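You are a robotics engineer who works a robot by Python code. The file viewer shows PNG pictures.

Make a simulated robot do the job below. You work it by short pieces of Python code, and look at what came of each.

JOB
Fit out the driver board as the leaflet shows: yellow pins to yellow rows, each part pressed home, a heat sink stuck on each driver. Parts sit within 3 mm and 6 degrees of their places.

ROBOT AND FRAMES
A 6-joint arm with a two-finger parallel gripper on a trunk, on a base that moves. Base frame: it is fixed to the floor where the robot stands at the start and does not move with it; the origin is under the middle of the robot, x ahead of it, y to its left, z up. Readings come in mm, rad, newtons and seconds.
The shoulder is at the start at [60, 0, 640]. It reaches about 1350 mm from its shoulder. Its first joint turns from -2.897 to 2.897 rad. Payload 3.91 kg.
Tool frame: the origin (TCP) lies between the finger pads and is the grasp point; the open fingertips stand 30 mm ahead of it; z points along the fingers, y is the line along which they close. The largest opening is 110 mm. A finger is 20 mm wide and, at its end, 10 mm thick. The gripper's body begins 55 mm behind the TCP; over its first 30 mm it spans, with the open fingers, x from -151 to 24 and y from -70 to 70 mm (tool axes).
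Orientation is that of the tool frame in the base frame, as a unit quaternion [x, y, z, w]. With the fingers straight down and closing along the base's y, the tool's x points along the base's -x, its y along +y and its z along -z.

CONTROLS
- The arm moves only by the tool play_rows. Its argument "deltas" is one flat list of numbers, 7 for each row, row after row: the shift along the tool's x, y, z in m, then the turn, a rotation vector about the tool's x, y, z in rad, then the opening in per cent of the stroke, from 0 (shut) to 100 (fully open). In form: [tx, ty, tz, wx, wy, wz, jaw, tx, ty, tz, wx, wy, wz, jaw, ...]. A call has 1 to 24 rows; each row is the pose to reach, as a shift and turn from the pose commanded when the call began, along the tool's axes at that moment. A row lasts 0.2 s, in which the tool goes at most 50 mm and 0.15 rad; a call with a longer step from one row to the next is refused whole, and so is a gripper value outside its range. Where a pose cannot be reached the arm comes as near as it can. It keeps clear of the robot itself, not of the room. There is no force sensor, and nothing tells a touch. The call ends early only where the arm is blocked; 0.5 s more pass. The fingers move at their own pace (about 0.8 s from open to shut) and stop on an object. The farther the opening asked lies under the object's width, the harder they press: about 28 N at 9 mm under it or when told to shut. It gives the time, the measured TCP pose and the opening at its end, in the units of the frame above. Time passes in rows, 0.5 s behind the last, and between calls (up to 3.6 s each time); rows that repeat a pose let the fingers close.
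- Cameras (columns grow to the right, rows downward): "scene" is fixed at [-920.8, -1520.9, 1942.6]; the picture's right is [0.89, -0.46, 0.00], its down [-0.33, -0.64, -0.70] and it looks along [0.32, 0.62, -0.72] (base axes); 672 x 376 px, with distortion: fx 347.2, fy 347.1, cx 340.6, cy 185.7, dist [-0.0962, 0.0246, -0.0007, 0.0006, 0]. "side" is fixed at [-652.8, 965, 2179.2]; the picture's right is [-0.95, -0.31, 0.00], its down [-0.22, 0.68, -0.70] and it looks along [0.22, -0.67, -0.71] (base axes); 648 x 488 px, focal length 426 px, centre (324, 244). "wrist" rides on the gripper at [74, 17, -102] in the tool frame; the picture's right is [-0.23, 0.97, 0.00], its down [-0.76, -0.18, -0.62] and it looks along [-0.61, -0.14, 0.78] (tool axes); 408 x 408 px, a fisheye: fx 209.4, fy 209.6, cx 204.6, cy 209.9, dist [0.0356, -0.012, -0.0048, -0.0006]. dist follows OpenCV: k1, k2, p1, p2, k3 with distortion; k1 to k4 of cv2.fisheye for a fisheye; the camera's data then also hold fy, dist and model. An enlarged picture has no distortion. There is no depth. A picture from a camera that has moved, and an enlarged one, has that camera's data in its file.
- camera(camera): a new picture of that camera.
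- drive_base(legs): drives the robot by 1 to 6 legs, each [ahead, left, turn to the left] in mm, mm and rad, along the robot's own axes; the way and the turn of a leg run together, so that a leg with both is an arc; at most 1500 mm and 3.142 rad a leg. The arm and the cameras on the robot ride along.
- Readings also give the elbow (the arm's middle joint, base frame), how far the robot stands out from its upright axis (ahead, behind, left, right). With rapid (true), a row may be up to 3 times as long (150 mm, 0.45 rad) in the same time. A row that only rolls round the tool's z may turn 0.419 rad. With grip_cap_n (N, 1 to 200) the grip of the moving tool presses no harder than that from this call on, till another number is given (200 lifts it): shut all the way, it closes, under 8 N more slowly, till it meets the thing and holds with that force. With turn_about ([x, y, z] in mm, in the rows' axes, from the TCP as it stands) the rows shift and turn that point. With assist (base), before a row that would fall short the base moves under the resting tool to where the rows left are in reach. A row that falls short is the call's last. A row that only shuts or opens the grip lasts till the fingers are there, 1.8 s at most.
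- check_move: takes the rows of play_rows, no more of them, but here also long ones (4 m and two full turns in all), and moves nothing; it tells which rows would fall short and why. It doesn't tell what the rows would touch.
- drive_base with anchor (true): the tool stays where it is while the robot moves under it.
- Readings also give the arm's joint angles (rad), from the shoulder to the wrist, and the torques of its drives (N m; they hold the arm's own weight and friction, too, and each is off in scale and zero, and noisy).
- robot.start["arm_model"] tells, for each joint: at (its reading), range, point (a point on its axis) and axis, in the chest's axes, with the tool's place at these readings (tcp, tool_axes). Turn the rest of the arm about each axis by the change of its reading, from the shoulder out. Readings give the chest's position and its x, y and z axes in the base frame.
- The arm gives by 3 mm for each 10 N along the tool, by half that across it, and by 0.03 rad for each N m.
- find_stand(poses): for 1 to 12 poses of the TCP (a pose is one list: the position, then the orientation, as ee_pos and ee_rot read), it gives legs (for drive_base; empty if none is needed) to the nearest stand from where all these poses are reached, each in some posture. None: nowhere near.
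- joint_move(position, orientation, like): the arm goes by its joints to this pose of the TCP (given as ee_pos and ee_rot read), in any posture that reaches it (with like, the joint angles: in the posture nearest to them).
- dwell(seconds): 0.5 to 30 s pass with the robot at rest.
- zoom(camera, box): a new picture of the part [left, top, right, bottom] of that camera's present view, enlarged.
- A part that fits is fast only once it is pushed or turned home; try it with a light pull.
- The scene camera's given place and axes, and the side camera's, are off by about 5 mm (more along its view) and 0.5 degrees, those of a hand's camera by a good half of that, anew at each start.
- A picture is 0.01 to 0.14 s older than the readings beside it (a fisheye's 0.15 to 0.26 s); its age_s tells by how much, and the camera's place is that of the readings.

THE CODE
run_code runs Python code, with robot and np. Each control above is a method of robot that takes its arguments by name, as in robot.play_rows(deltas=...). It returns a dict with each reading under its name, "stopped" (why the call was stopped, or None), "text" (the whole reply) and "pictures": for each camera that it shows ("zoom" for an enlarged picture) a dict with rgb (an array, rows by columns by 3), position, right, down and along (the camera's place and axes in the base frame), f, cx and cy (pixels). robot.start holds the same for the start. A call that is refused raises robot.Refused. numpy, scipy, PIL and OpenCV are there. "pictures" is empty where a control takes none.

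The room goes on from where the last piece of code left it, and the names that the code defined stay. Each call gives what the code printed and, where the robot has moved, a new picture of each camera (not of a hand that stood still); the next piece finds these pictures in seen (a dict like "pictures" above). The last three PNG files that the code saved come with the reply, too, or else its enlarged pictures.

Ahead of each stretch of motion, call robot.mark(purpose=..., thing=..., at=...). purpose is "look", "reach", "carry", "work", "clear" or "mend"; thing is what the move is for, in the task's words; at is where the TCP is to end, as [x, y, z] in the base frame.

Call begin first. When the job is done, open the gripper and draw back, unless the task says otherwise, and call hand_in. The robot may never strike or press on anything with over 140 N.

Request:
begin()

```text
The code runs in /workdir/runs/start0.
t: 0.0
ee_pos: [426.7, -452.2, 1127.8]
ee_rot: [0.0, 1.0, 0.0, -0.001]
finger_gap: 109.8
joint angles: [0.892, -0.012, 0.0, 1.48, 0.0, 1.672, -0.892]
joint torques: [1.19, -27.83, -1.2, -18.51, 0.02, -0.2, -0.52]
elbow: [84.9, -32.8, 1231.6]
robot x, y, heading: [1.3, -1.5, -0.0]
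stands out: [580.0, 305.0, 305.0, 522.0]
chest position: [61.1, 0.3, 638.7]
chest axes: [[1.0, 0.0, -0.0022], [0.0, 1.0, 0.0016], [0.0022, -0.0016, 1.0]]
at 0 s; pictures: scene, wrist, side
```

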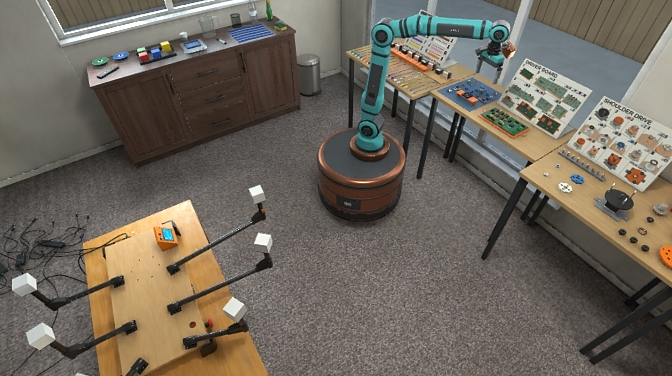

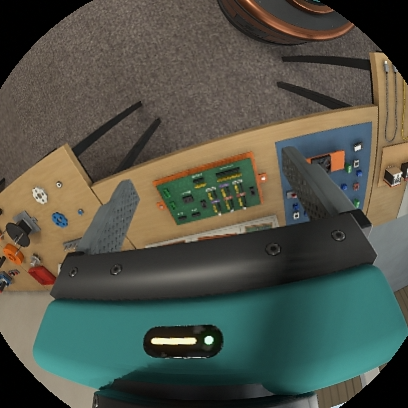

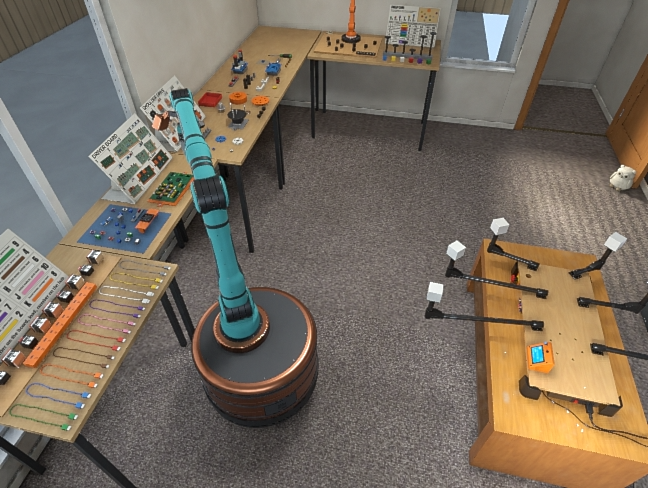

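```python
print(robot.start.keys())
print({k:v for k,v in robot.start.items() if k not in('pictures','text')})
for k,p in robot.start['pictures'].items():
    print(k,{a:b for a,b in p.items() if a!='rgb'})
r=robot.zoom(camera='scene',box=[495,55,595,145])
print(r['text'])
z1=r['pictures']['zoom']
print({a:b for a,b in z1.items() if a!='rgb'}, z1['rgb'].shape)
r=robot.zoom(camera='side',box=[85,110,175,210])
z2=r['pictures']['zoom']
r=robot.zoom(camera='side',box=[75,165,195,260])
z3=r['pictures']['zoom']
```

```text
dict_keys(['stopped', 'text', 't', 'ee_pos', 'ee_rot', 'finger_gap', 'joint angles', 'joint torques', 'elbow', 'robot x, y, heading', 'stands out', 'chest position', 'chest axes', 'pictures', 'arm_model'])
{'stopped': None, 't': 0.0, 'ee_pos': [426.7, -452.2, 1127.8], 'ee_rot': [0.0, 1.0, 0.0, -0.001], 'finger_gap': 109.8, 'joint angles': [0.892, -0.012, 0.0, 1.48, 0.0, 1.672, -0.892], 'joint torques': [1.19, -27.83, -1.2, -18.51, 0.02, -0.2, -0.52], 'elbow': [84.9, -32.8, 1231.6], 'robot x, y, heading': [1.3, -1.5, -0.0], 'stands out': [580.0, 305.0, 305.0, 522.0], 'chest position': [61.1, 0.3, 638.7], 'chest axes': [[1.0, 0.0, -0.0022], [0.0, 1.0, 0.0016], [0.0022, -0.0016, 1.0]], 'arm_model': {'at': [0.89169, -0.01169, 0.0, 1.48004, 0.00052, 1.67185, -0.89151], 'range': [[-2.86234, 2.86234], [-1.46608, 2.05949], [0.0, 0.0], [0.03491, 2.56563], [-2.86234, 2.86234], [-2.00713, 2.00713], [-3.00197, 3.00197]], 'point': [[-1.1, 0.8, -149.3], [-1.4, 1.0, 0.7], [-3.1, 2.9, 178.5], [21.9, -28.6, 594.1], [128.2, -160.4, 658.4], [360.7, -448.3, 697.5], [360.9, -448.5, 627.5]], 'axis': [[0.0022, -0.0016, -1.0], [0.7781, 0.6281, 0.0007], [0.0, 0.0, 0.0], [0.7781, 0.6281, 0.0007], [0.6246, -0.7739, 0.1049], [0.7781, 0.6282, 0.0012], [0.0035, -0.0024, -1.0]], 'slides':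 [False, False, False, False, False, False, False], 'tcp': [361.4, -448.8, 492.5], 'tool_axes': [[-1.0, 0.0, -0.0035], [0.0, 1.0, -0.0023], [0.0035, -0.0024, -1.0]]}}
scene {'position': array([ -920.8, -1520.9,  1942.6]), 'right': array([ 0.888 , -0.4598,  0.    ]), 'down': array([-0.3295, -0.6363, -0.6975]), 'along': array([ 0.3207,  0.6194, -0.7166]), 'f': 347.2, 'cx': 340.6, 'cy': 185.7, 'fy': 347.1, 'dist': array([-0.0962,  0.0246, -0.0007,  0.0006,  0.    ]), 'model': 'radial', 'age_s': 0.041}
wrist {'position': array([ 353.2, -435.4, 1230.7]), 'right': array([0.2271, 0.9738, 0.0021]), 'down': array([ 0.762 , -0.1791,  0.6224]), 'along': array([ 0.6065, -0.1397, -0.7827]), 'f': 209.4, 'cx': 204.6, 'cy': 209.9, 'fy': 209.6, 'dist': array([ 0.0356, -0.012 , -0.0048, -0.0006]), 'model': 'fisheye', 'age_s': 0.164}
side {'position': array([-652.8,  965. , 2179.2]), 'right': array([-0.9513, -0.3082,  0.    ]), 'down': array([-0.2191,  0.6763, -0.7033]), 'along': array([ 0.2168, -0.6691, -0.7109]), 'f': 426.1, 'cx': 324.0, 'cy': 244.0, 'age_s': 0.029}
3.89 times; it has an f, cx and cy of its own
{'position': array([ -920.8, -1520.9,  1942.6]), 'right': array([ 0.888 , -0.4598,  0.    ]), 'down': array([-0.3295, -0.6363, -0.6975]), 'along': array([ 0.3207,  0.6194, -0.7166]), 'f': 1350.6, 'cx': -494.9, 'cy': 538.9, 'age_s': 0.041} (378, 672, 3)
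at 0 s; pictures: 002_zoom.png, 003_zoom.png, 004_zoom.png
```

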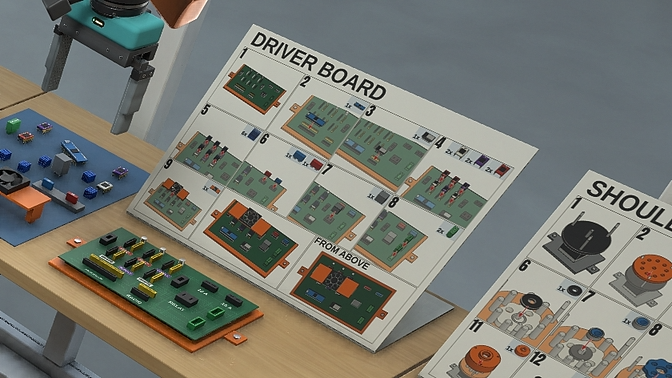

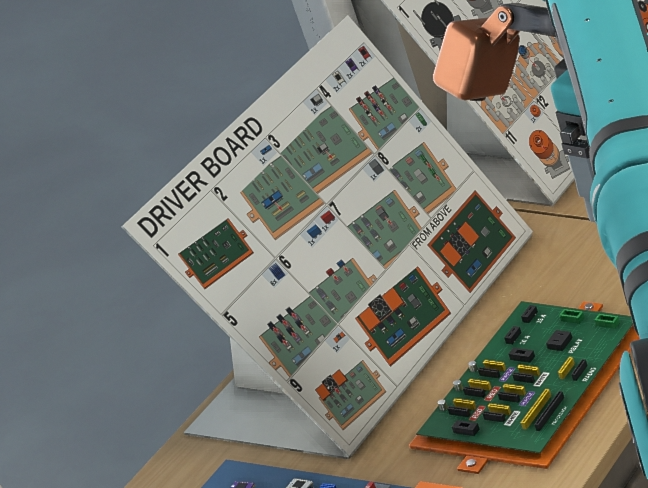

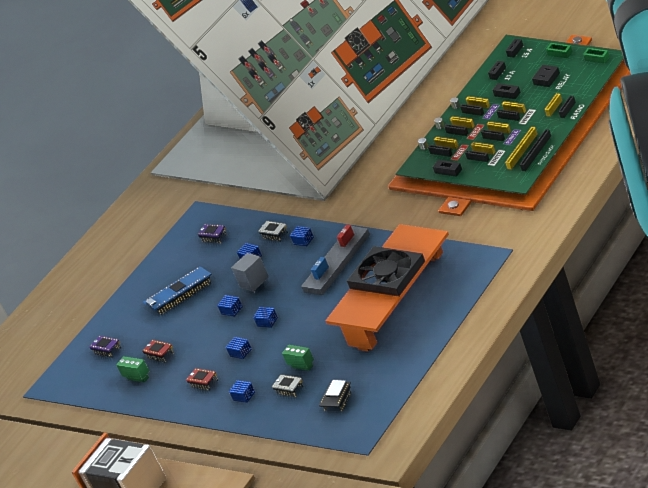

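```python
from PIL import Image
import cv2
def up(p,name,box=None,s=2):
    im=Image.fromarray(p['rgb'])
    if box: im=im.crop(box)
    im=im.resize((int(im.width*s),int(im.height*s)),Image.LANCZOS); im.save(name); return im
r=robot.zoom(camera='scene',box=[500,58,595,118]); a=r['pictures']['zoom']; print(r['text'])
up(a,'a.png',s=2)
r=robot.zoom(camera='scene',box=[495,88,595,140]); b=r['pictures']['zoom']; print(r['text'])
up(b,'b.png',s=2)
r=robot.zoom(camera='wrist',box=[150,140,280,240]); c=r['pictures']['zoom']; print(r['text'])
up(c,'c.png',s=2.5)
```

```text
5.72 times; it has an f, cx and cy of its own
6.05 times; it has an f, cx and cy of its own
2.93 times; it has an f, cx and cy of its own
at 0 s; pictures: a.png, b.png, c.png
```

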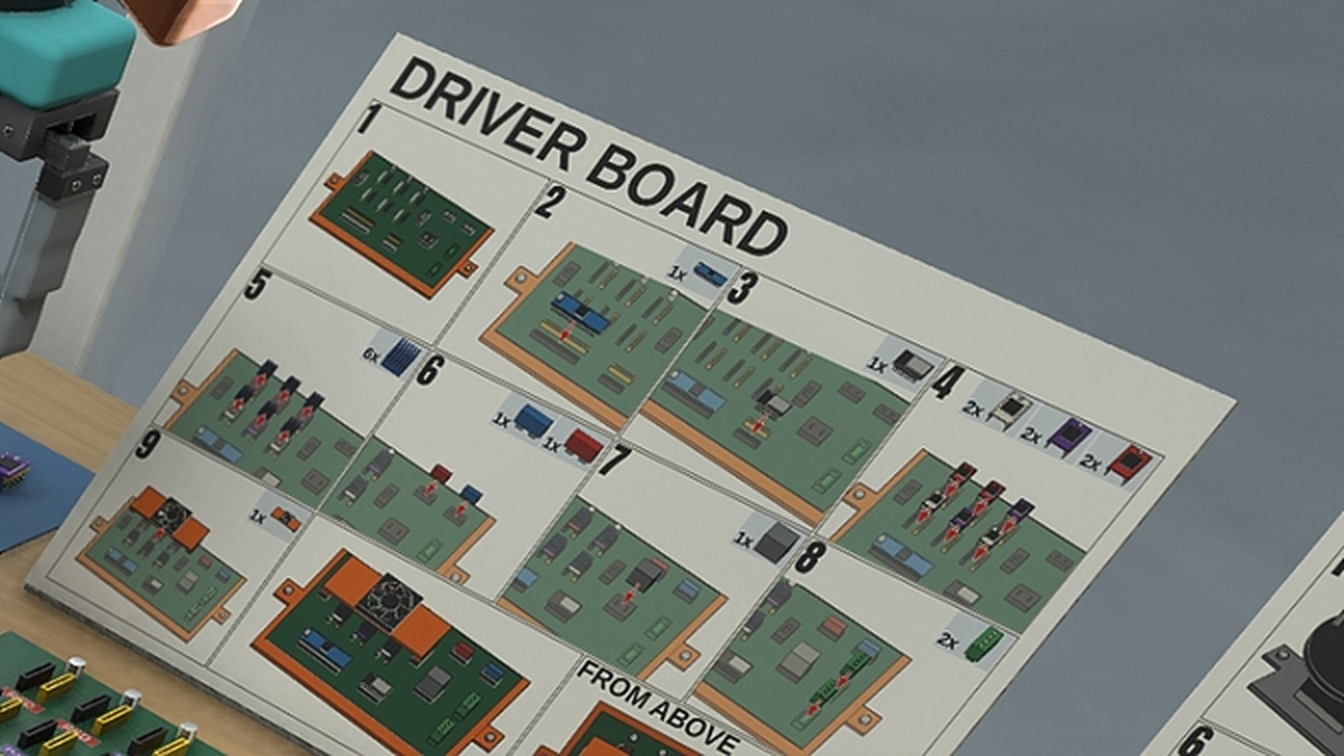

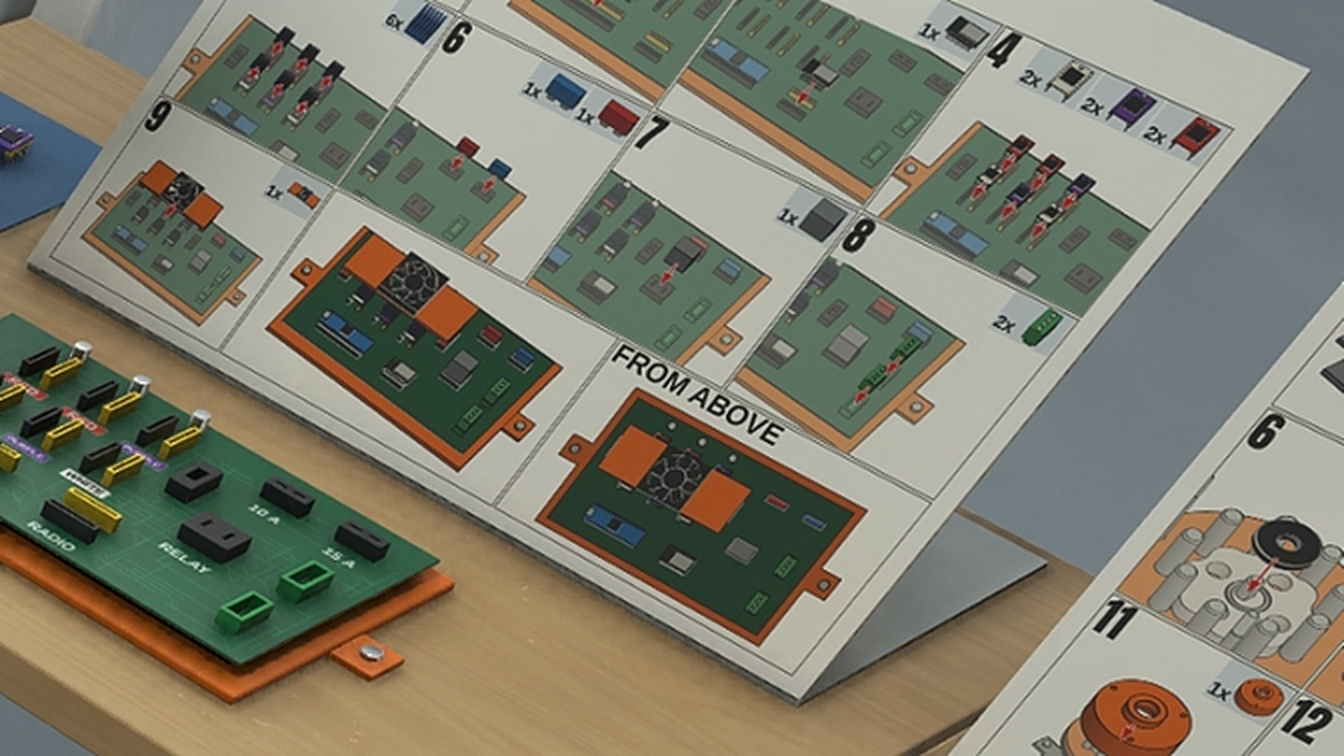

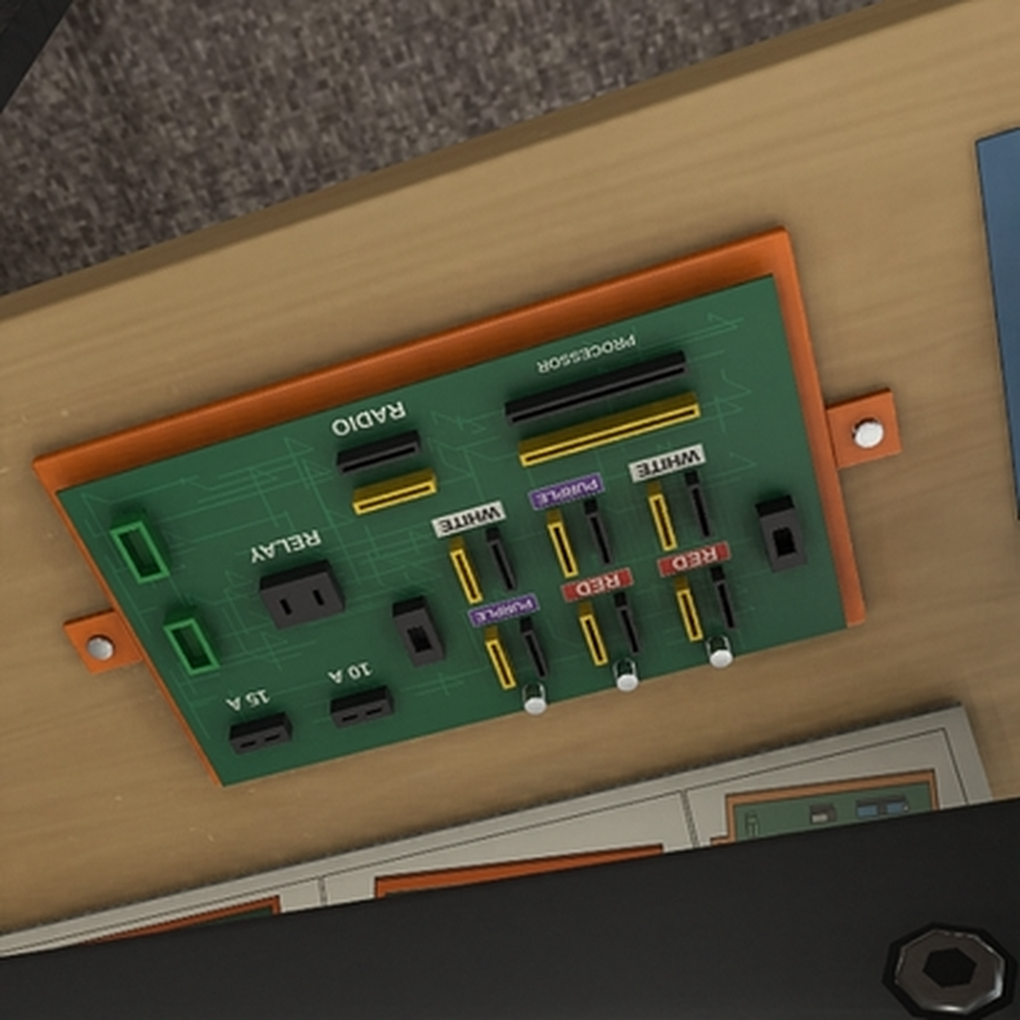

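```python
import pickle
from scipy.spatial.transform import Rotation as Rot
def ray(p,u,v):
    x=(u-p['cx'])/p['f']; y=(v-p['cy'])/p.get('fy',p['f'])
    if 'dist' in p and p.get('model')=='fisheye':
        K=np.array([[p['f'],0,p['cx']],[0,p['fy'],p['cy']],[0,0,1.]])
        x,y=cv2.fisheye.undistortPoints(np.array([[[u,v]]],float),K,np.array(p['dist']))[0,0]
    elif 'dist' in p:
        K=np.array([[p['f'],0,p['cx']],[0,p['fy'],p['cy']],[0,0,1.]])
        x,y=cv2.undistortPoints(np.array([[[u,v]]],float),K,np.array(p['dist']))[0,0]
    d=x*np.array(p['right'])+y*np.array(p['down'])+np.array(p['along'])
    return np.array(p['position'],float),d/np.linalg.norm(d)
def proj(p,P):
    P=np.asarray(P,float); sh=P.shape[:-1]; Q=P.reshape(-1,3)-np.array(p['position'])
    c=np.stack([Q@np.array(p['right']),Q@np.array(p['down']),Q@np.array(p['along'])],1)
    if p.get('model')=='fisheye':
        r=np.hypot(c[:,0],c[:,1]); th=np.arctan2(r,c[:,2]); k=p['dist']
        td=th*(1+k[0]*th**2+k[1]*th**4+k[2]*th**6+k[3]*th**8)
        uv=np.stack([p['f']*td*c[:,0]/np.maximum(r,1e-9)+p['cx'],p['fy']*td*c[:,1]/np.maximum(r,1e-9)+p['cy']],1)
    else:
        x=c[:,0]/c[:,2]; y=c[:,1]/c[:,2]
        if 'dist' in p:
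            k1,k2,p1,p2,k3=p['dist']; r2=x*x+y*y; g=1+k1*r2+k2*r2**2+k3*r2**3
            x,y=x*g+2*p1*x*y+p2*(r2+2*x*x), y*g+p1*(r2+2*y*y)+2*p2*x*y
        uv=np.stack([p['f']*x+p['cx'],p.get('fy',p['f'])*y+p['cy']],1)
    return uv.reshape(sh+(2,))
def onz(p,u,v,z):
    o,d=ray(p,u,v); return o+d*(z-o[2])/d[2]
def tri(obs):
    A=np.zeros((3,3)); b=np.zeros(3); rs=[]
    for p,u,v in obs:
        o,d=ray(p,u,v); M=np.eye(3)-np.outer(d,d); A+=M; b+=M@o; rs.append((o,M))
    X=np.linalg.solve(A,b); return X,[round(float(np.linalg.norm(M@(X-o))),2) for o,M in rs]
def Z(cam,box):
    r=robot.zoom(camera=cam,box=[float(x) for x in box]); return r['pictures']['zoom']
S_mat=Z('side',[75,190,183,262]); up(S_mat,'a.png',s=2)
C_mat=Z('scene',[425,65,525,121]); up(C_mat,'b.png',s=2)
W_mat=Z('wrist',[275,115,385,225]); up(W_mat,'c.png',s=2.5)
for q in (S_mat,C_mat,W_mat): print({a:b for a,b in q.items() if a!='rgb'})
```

```text
{'position': array([-652.8,  965. , 2179.2]), 'right': array([-0.9513, -0.3082,  0.    ]), 'down': array([-0.2191,  0.6763, -0.7033]), 'along': array([ 0.2168, -0.6691, -0.7109]), 'f': 2556.7, 'cx': 1494.0, 'cy': 352.0, 'age_s': 0.029}
{'position': array([ -920.8, -1520.9,  1942.6]), 'right': array([ 0.888 , -0.4598,  0.    ]), 'down': array([-0.3295, -0.6363, -0.6975]), 'along': array([ 0.3207,  0.6194, -0.7166]), 'f': 2189.0, 'cx': -535.1, 'cy': 788.9, 'age_s': 0.041}
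{'position': array([ 353.2, -435.4, 1230.7]), 'right': array([0.2271, 0.9738, 0.0021]), 'down': array([ 0.762 , -0.1791,  0.6224]), 'along': array([ 0.6065, -0.1397, -0.7827]), 'f': 451.3, 'cx': -157.5, 'cy': 330.8, 'age_s': 0.164}
at 0 s; pictures: a.png, b.png, c.png
```

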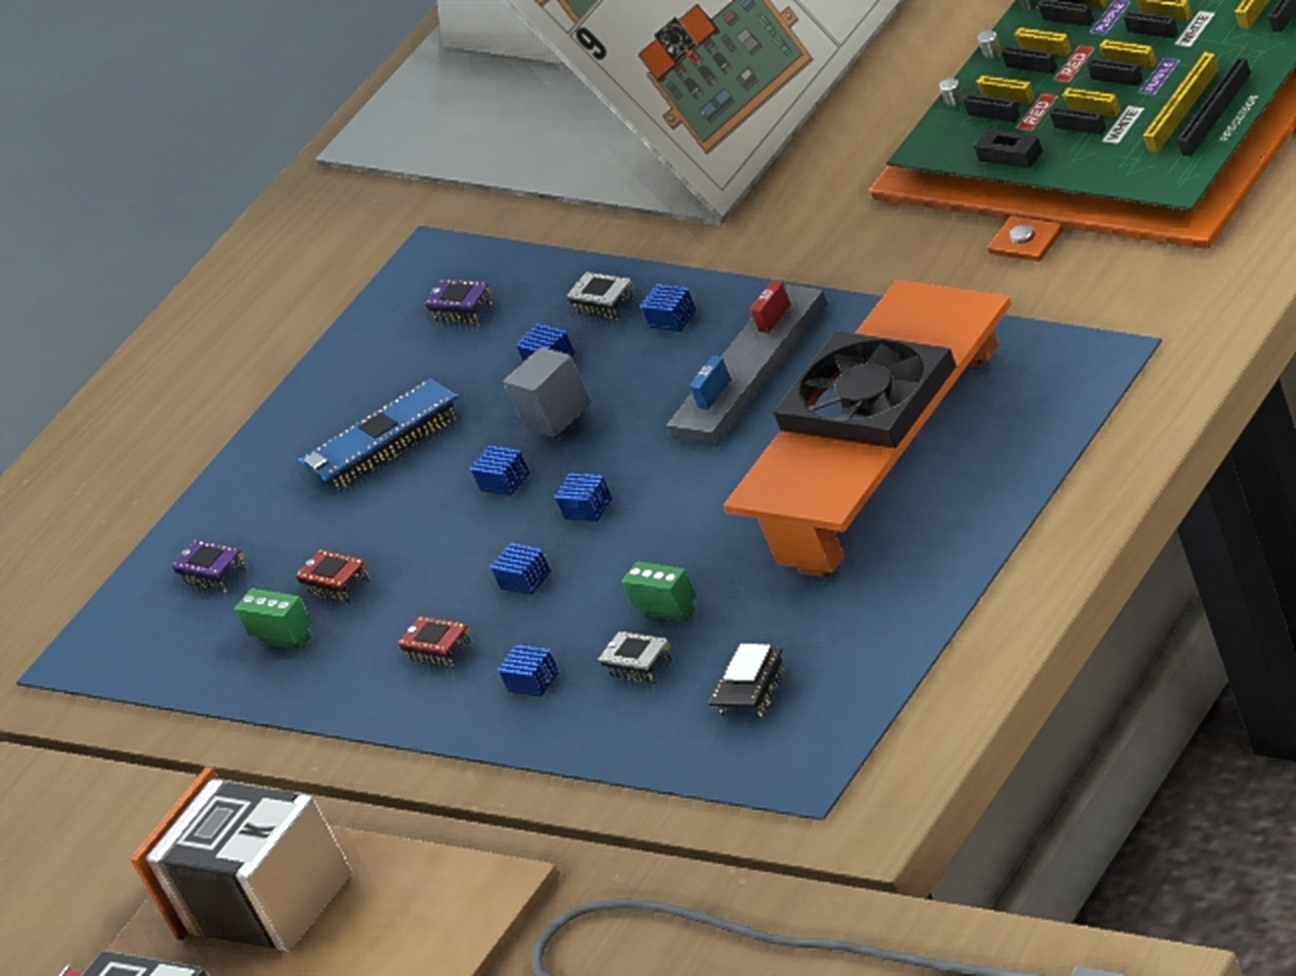

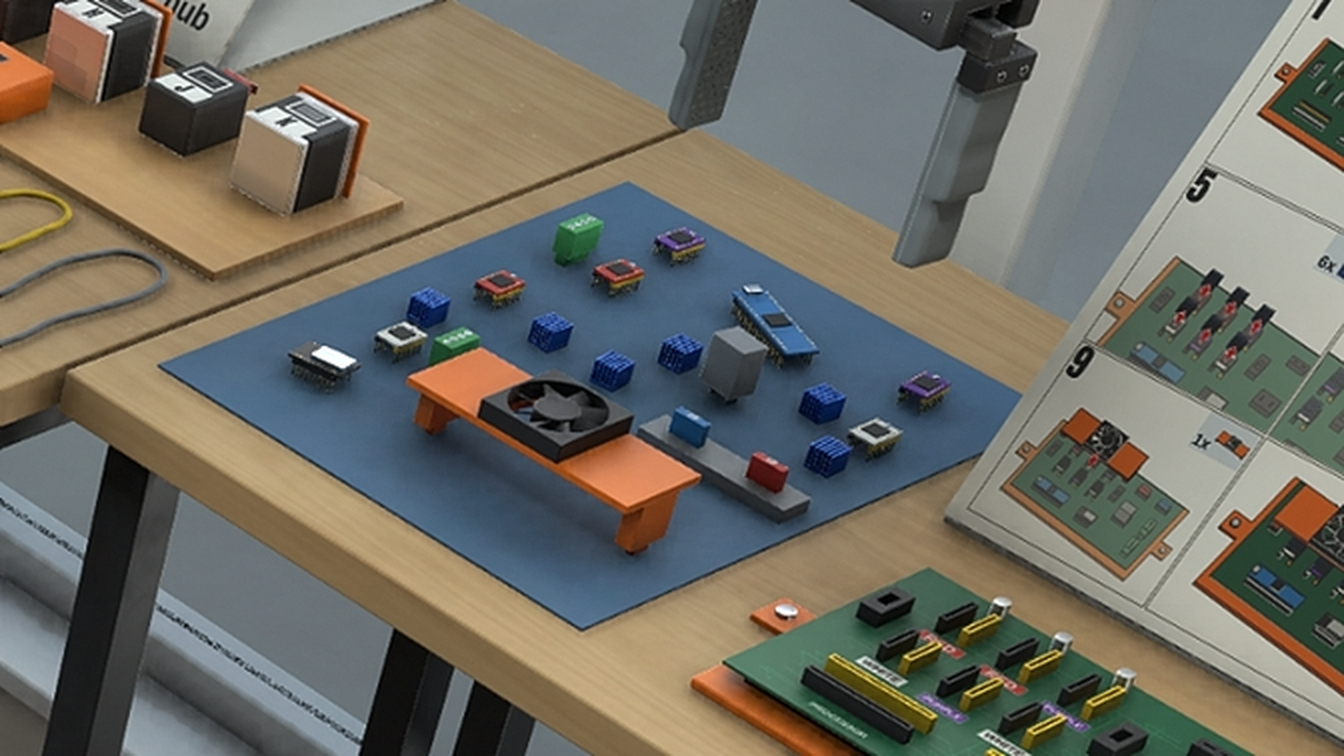

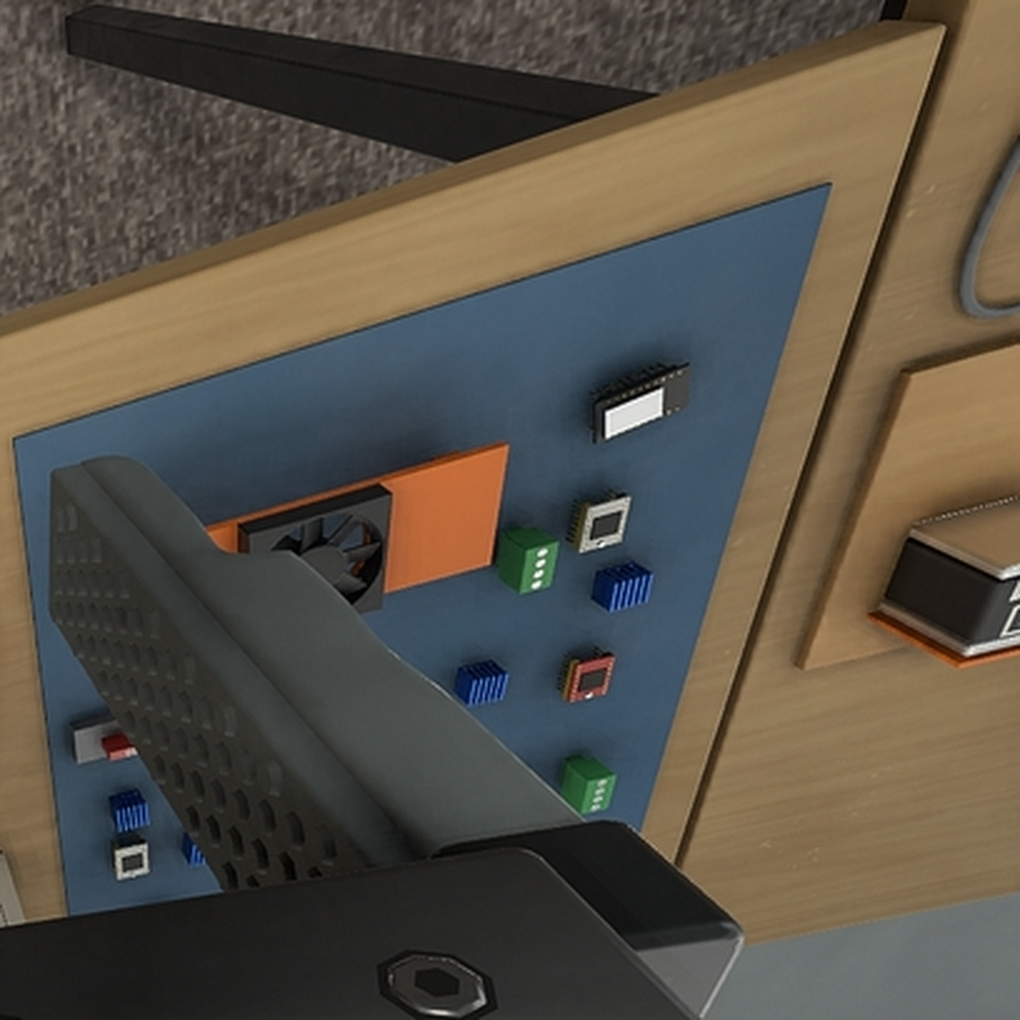

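```python
def o(p,u,v,s): return (p,(u+.5)/s-.5,(v+.5)/s-.5)
print(tri([o(S_mat,823,817,2),o(C_mat,160,366,2),o(W_mat,831,184,2.5)]))
print(tri([o(S_mat,1160,339,2),o(C_mat,583,629,2),o(W_mat,14,439,2.5)]))
print(tri([o(S_mat,19,683,2),o(C_mat,628,182,2)]))
print(tri([o(S_mat,823,817,2),o(C_mat,160,366,2)]))
print(tri([o(S_mat,1160,339,2),o(C_mat,583,629,2)]))
print('screw',tri([o(S_mat,1021,233,2),o(C_mat,786,610,2),o(c,867,433,2.5)]))
print('pcb corner',tri([o(S_mat,1191,208,2),o(C_mat,724,661,2),o(c,772,276,2.5)]))
print('pcb corner',tri([o(S_mat,888,163,2),o(C_mat,930,568,2),o(c,846,628,2.5)]))
S_b=Z('side',[125,150,233,222]); up(S_b,'a.png',s=2)
C_b=Z('scene',[455,92,555,148]); up(C_b,'b.png',s=2)
W_b1=Z('wrist',[195,150,263,218]); up(W_b1,'c.png',s=2.5)
W_b2=Z('wrist',[152,162,220,230]);
W0=robot.start['pictures']['wrist']; W_b=c
```

```text
(array([526.56094215, -43.56661564, 787.60414245]), [4.3, 13.39, 11.69])
(array([ 555.72058491, -319.36703632,  784.33101273]), [2.09, 13.37, 13.05])
(array([877.42533615, -12.84034568, 781.26141388]), [6.45, 6.45])
(array([537.67079309, -46.48227486, 781.28249829]), [5.56, 5.56])
(array([ 565.76072903, -324.31578265,  780.90736255]), [5.0, 5.0])
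screw (array([ 645.91204594, -356.18371395,  786.95956518]), [0.92, 12.97, 13.22])
pcb corner (array([ 577.84684391, -383.45781448,  796.99439509]), [1.26, 13.01, 13.05])
pcb corner (array([ 719.36343987, -369.96594433,  794.96175   ]), [0.71, 13.06, 13.23])
at 0 s; pictures: a.png, b.png, c.png
```

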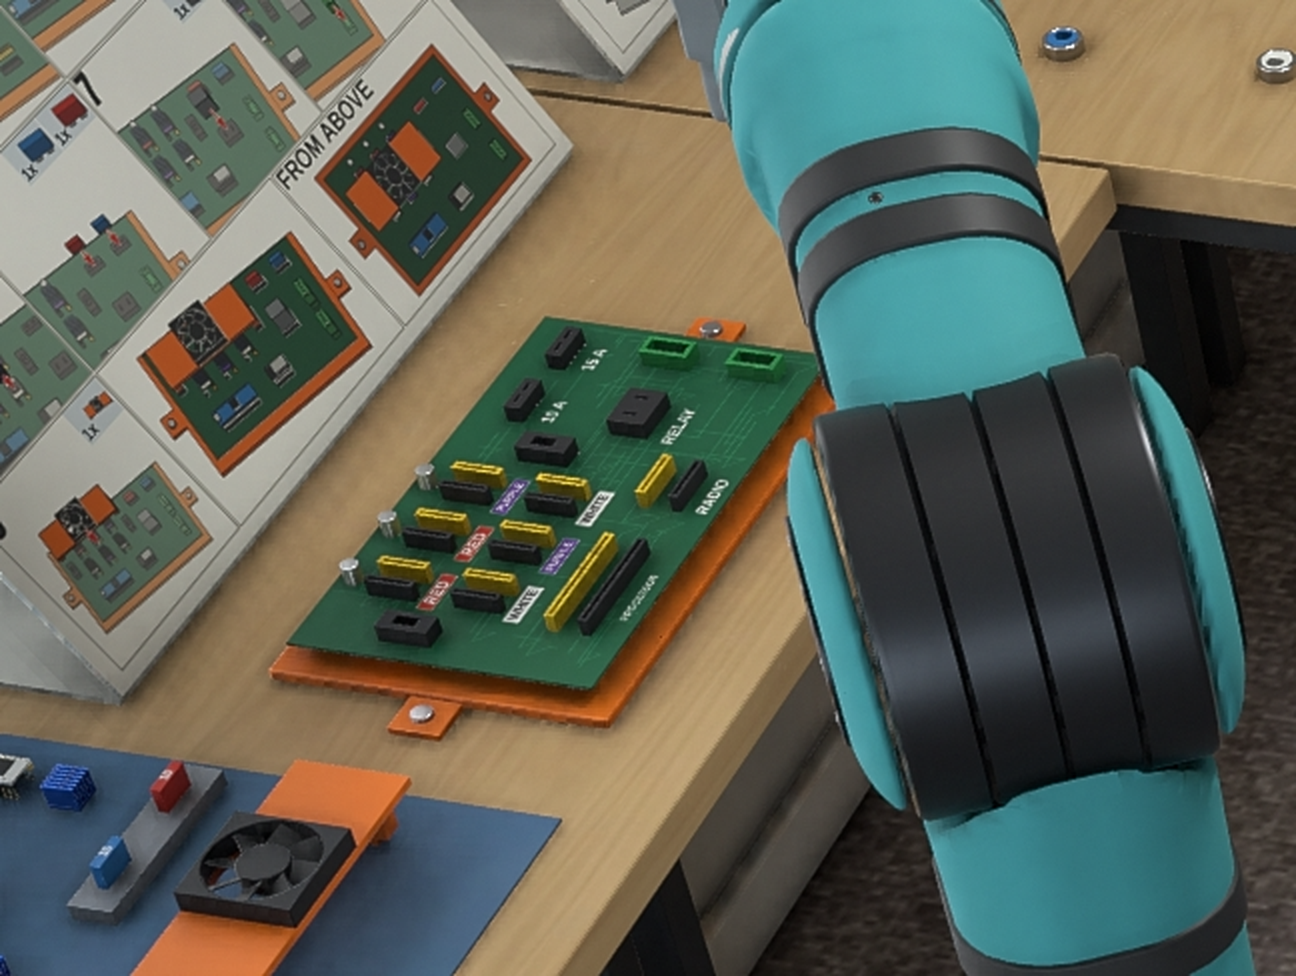

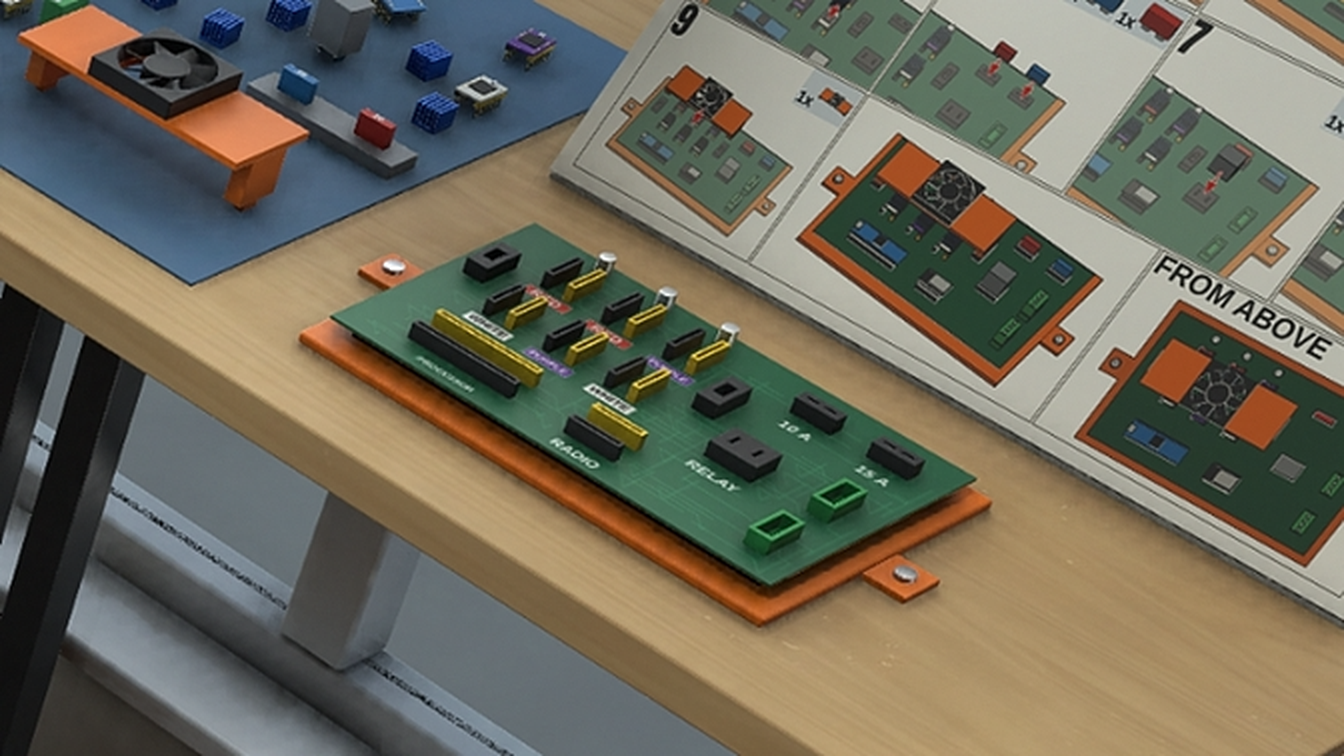

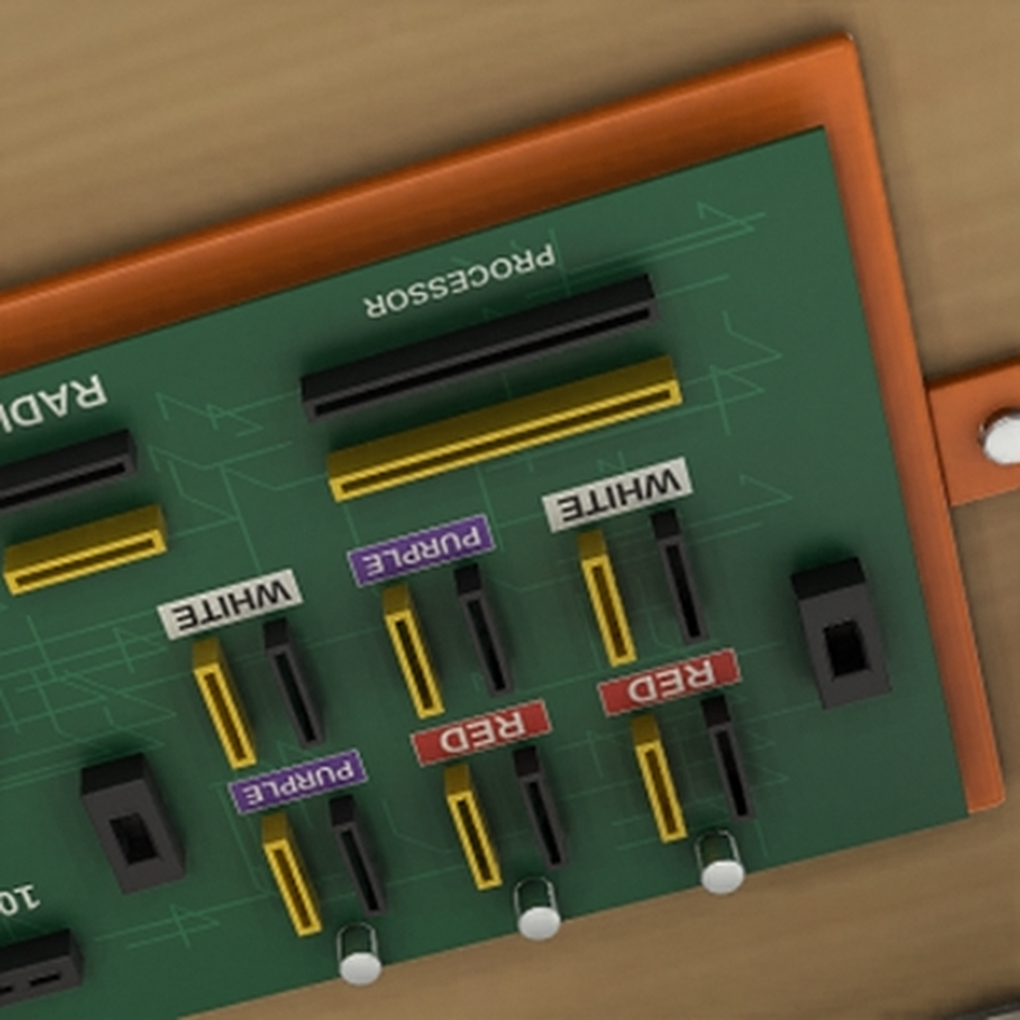

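```python
C_h=Z('scene',[450,20,562,83]); up(C_h,'a.png',s=2)
S_h=Z('side',[115,75,223,156]); up(S_h,'b.png',s=2)
S_l=Z('side',[80,108,208,204]); up(S_l,'c.png',s=2)
C_l=Z('scene',[490,55,610,145]);
```

```text
at 0 s; pictures: a.png, b.png, c.png
```

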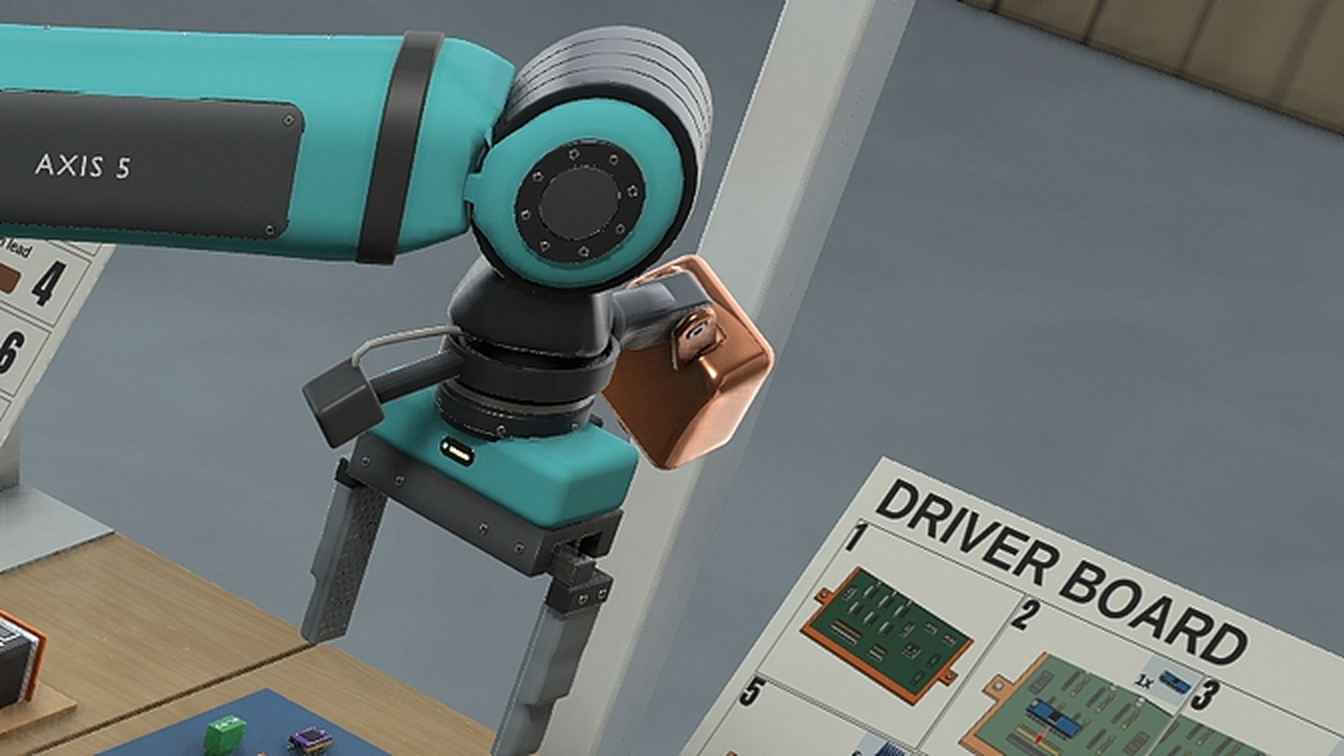

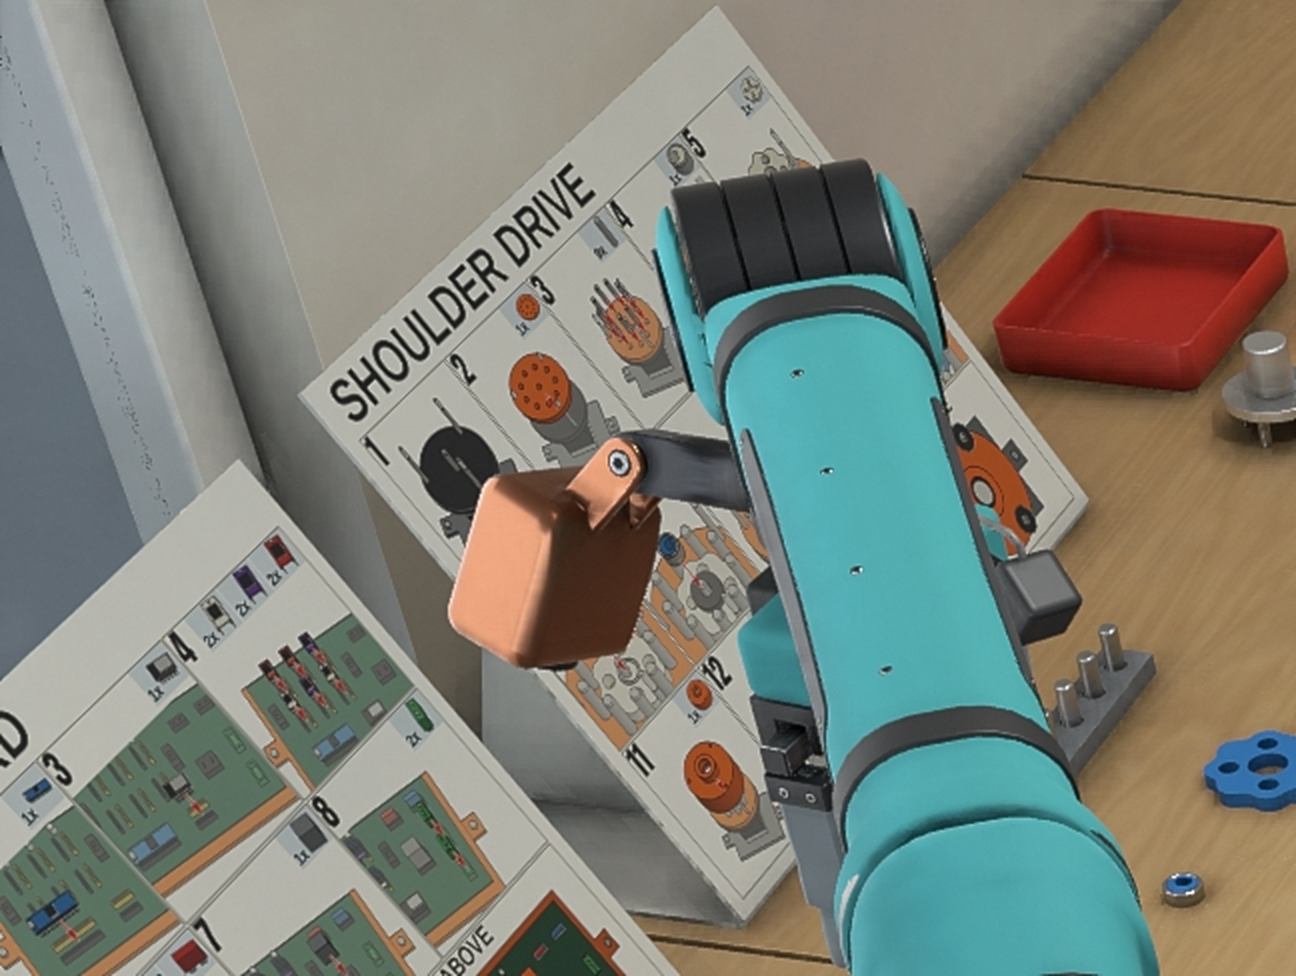

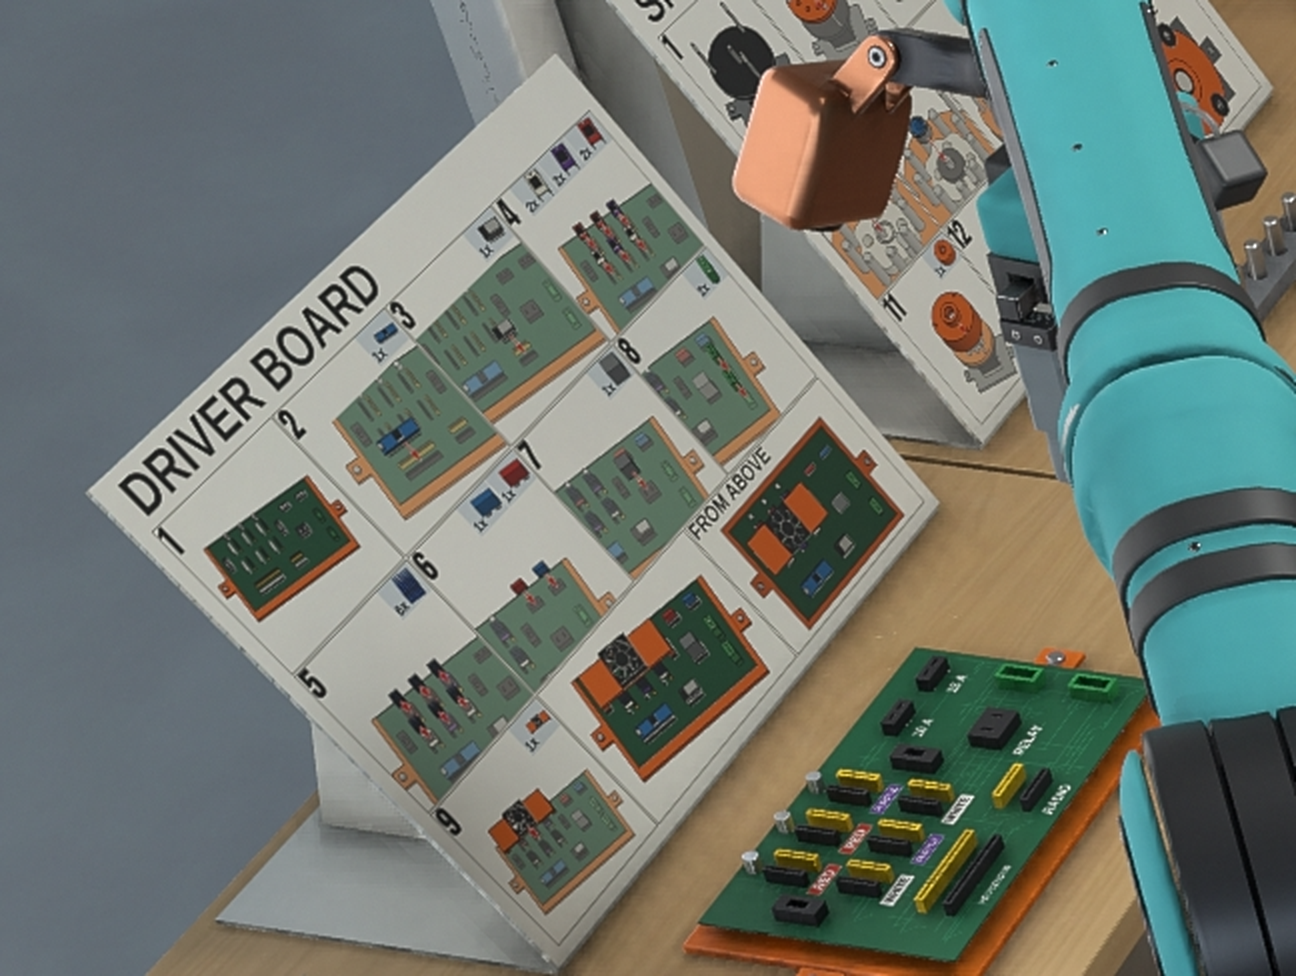

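```python
C_l1=a; C_l2=b
TL=tri([o(S_l,86,492,2),o(C_l1,397,33,2)]);TR=tri([o(S_l,556,54,2),o(C_l1,1237,402,2)])
BL=tri([o(S_l,560,962,2),o(C_l2,27,262,2)]);BR=tri([o(S_l,938,500,2),o(C_l2,800,697,2)])
print(TL,TR,BL,BR,sep='\n')
print('screw on box',tri([o(S_l,877,56,2),o(C_h,700,329,2)]))
# rectify leaflet per camera through homographies
def P2(p,q,u,v,s): # map pixel of zoom p to zoom q (same camera)
    _,uu,vv=o(p,u,v,s); O,d=ray(p,uu,vv); return proj(q,O+d*1000)
Wd,Hd=1600,1200
dst=np.float32([[0,0],[Wd,0],[0,Hd],[Wd,Hd]])
src=np.float32([P2(C_l1,C_l1,397,33,2),P2(C_l1,C_l1,1237,402,2),P2(C_l2,C_l1,27,262,2),P2(C_l2,C_l1,800,697,2)])
Hc=cv2.getPerspectiveTransform(src,dst)
i1=cv2.warpPerspective(C_l1['rgb'],Hc,(Wd,Hd),flags=cv2.INTER_LANCZOS4)
src=np.float32([P2(C_l1,C_l2,397,33,2),P2(C_l1,C_l2,1237,402,2),P2(C_l2,C_l2,27,262,2),P2(C_l2,C_l2,800,697,2)])
i2=cv2.warpPerspective(C_l2['rgb'],cv2.getPerspectiveTransform(src,dst),(Wd,Hd),flags=cv2.INTER_LANCZOS4)
i1[500:]=i2[500:]
Image.fromarray(i1).save('a.png')
```

```text
(array([ 933.22873709, -317.79683877, 1045.87521984]), [5.54, 5.54])
(array([ 974.95668543, -738.75194232, 1044.93089942]), [5.05, 5.05])
(array([ 781.75352544, -334.39452484,  786.37515909]), [4.23, 4.23])
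(array([ 825.19410647, -752.40801687,  785.46265842]), [4.09, 4.09])
screw on box (array([ 541.3608517 , -467.26131987, 1251.44067056]), [2.2, 2.2])
at 0 s; pictures: a.png
```

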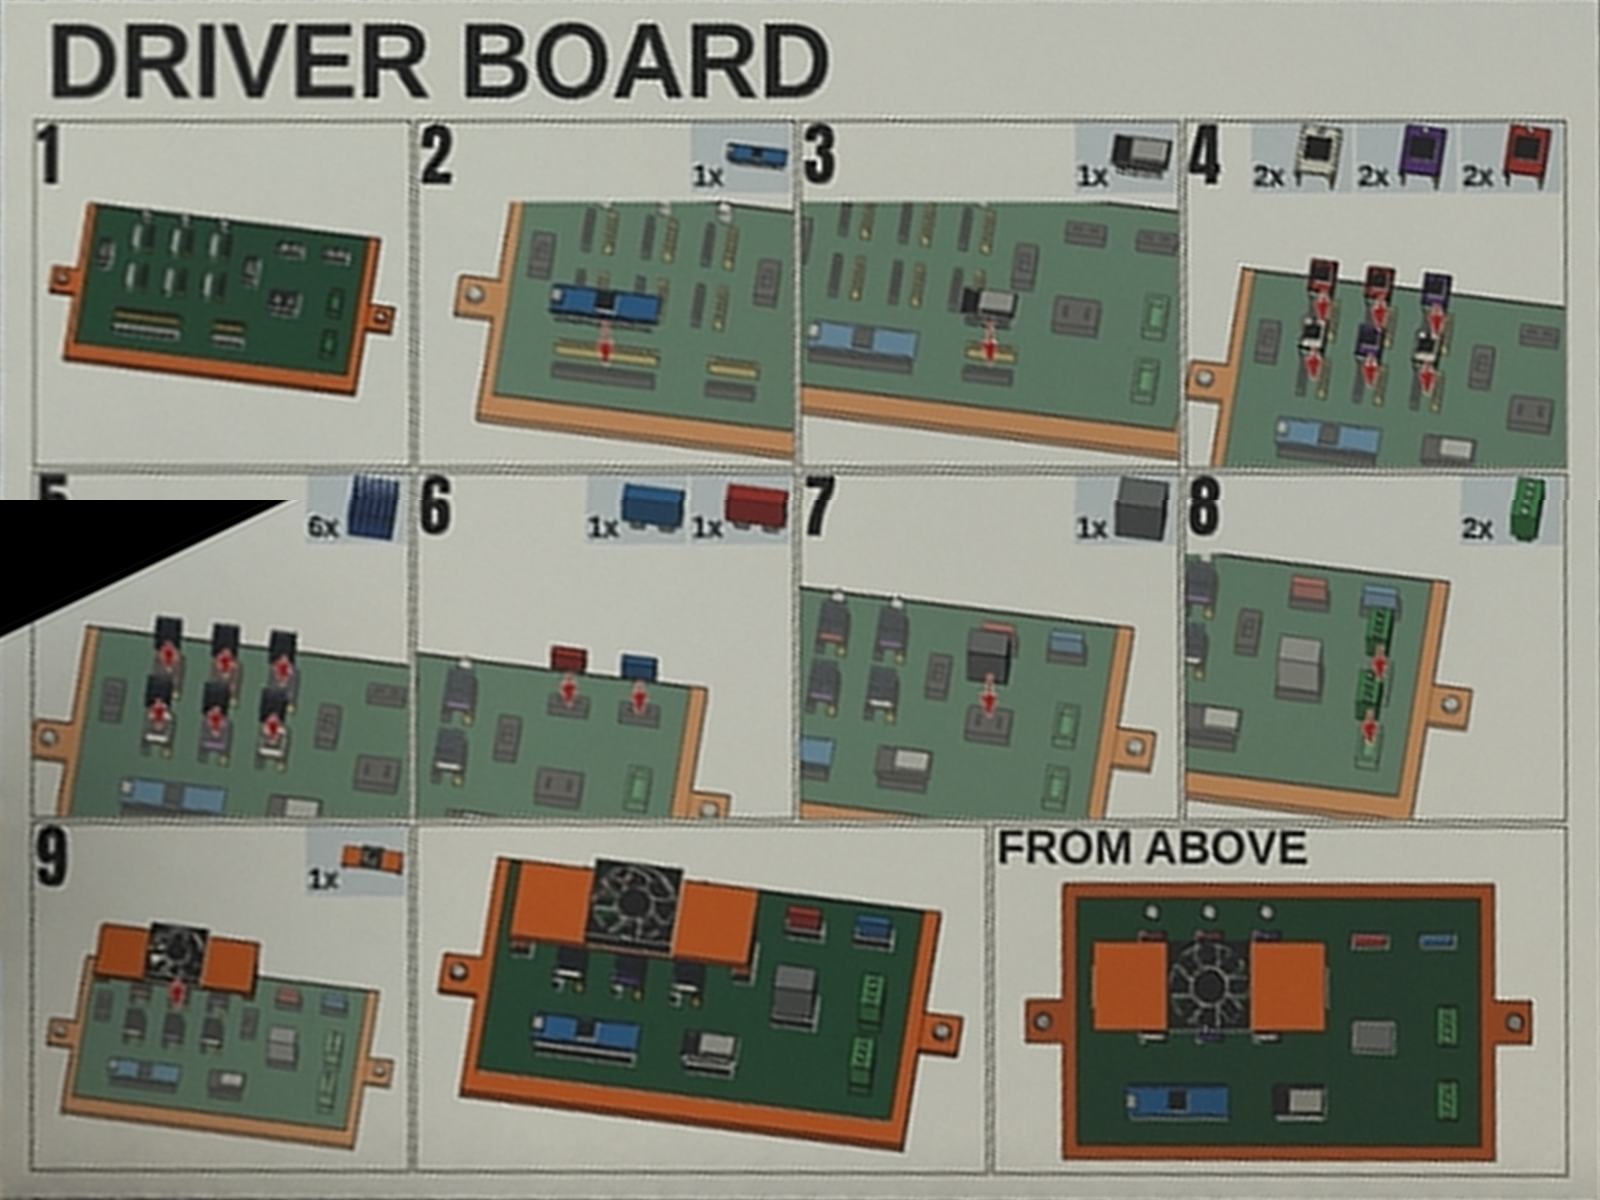

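```python
F1=Z('wrist',[95,170,150,225]); F2=Z('wrist',[272,137,327,192])
def grid(p,name,s=2.5,box=None,step=50,marks=None):
    im=Image.fromarray(p['rgb'] if isinstance(p,dict) else p)
    im=im.resize((int(im.width*s),int(im.height*s)),Image.LANCZOS)
    A=np.array(im)
    if marks is not None:
        for m in marks:
            x,y=(np.array(m)+.5)*s-.5
            cv2.drawMarker(A,(int(round(x)),int(round(y))),(255,0,255),cv2.MARKER_CROSS,12,1)
    if name: Image.fromarray(A).save(name)
    return A
R0=Rot.from_quat(robot.start['ee_rot']).as_matrix(); p0=np.array(robot.start['ee_pos'])
def T(pts,p=p0,R=R0): return np.array(pts,float)@R.T+p
tips=[[sx*10,sy*yy,30] for sx in(1,-1) for sy in (1,-1) for yy in (54.9,64.9)]
grid(F1,'a.png',marks=proj(F1,T(tips))); grid(F2,'b.png',marks=proj(F2,T(tips)))
C_f=Z('scene',[465,50,520,82]); grid(C_f,'c.png',s=2,marks=proj(C_f,T(tips)))
```

```text
at 0 s; pictures: a.png, b.png, c.png
```

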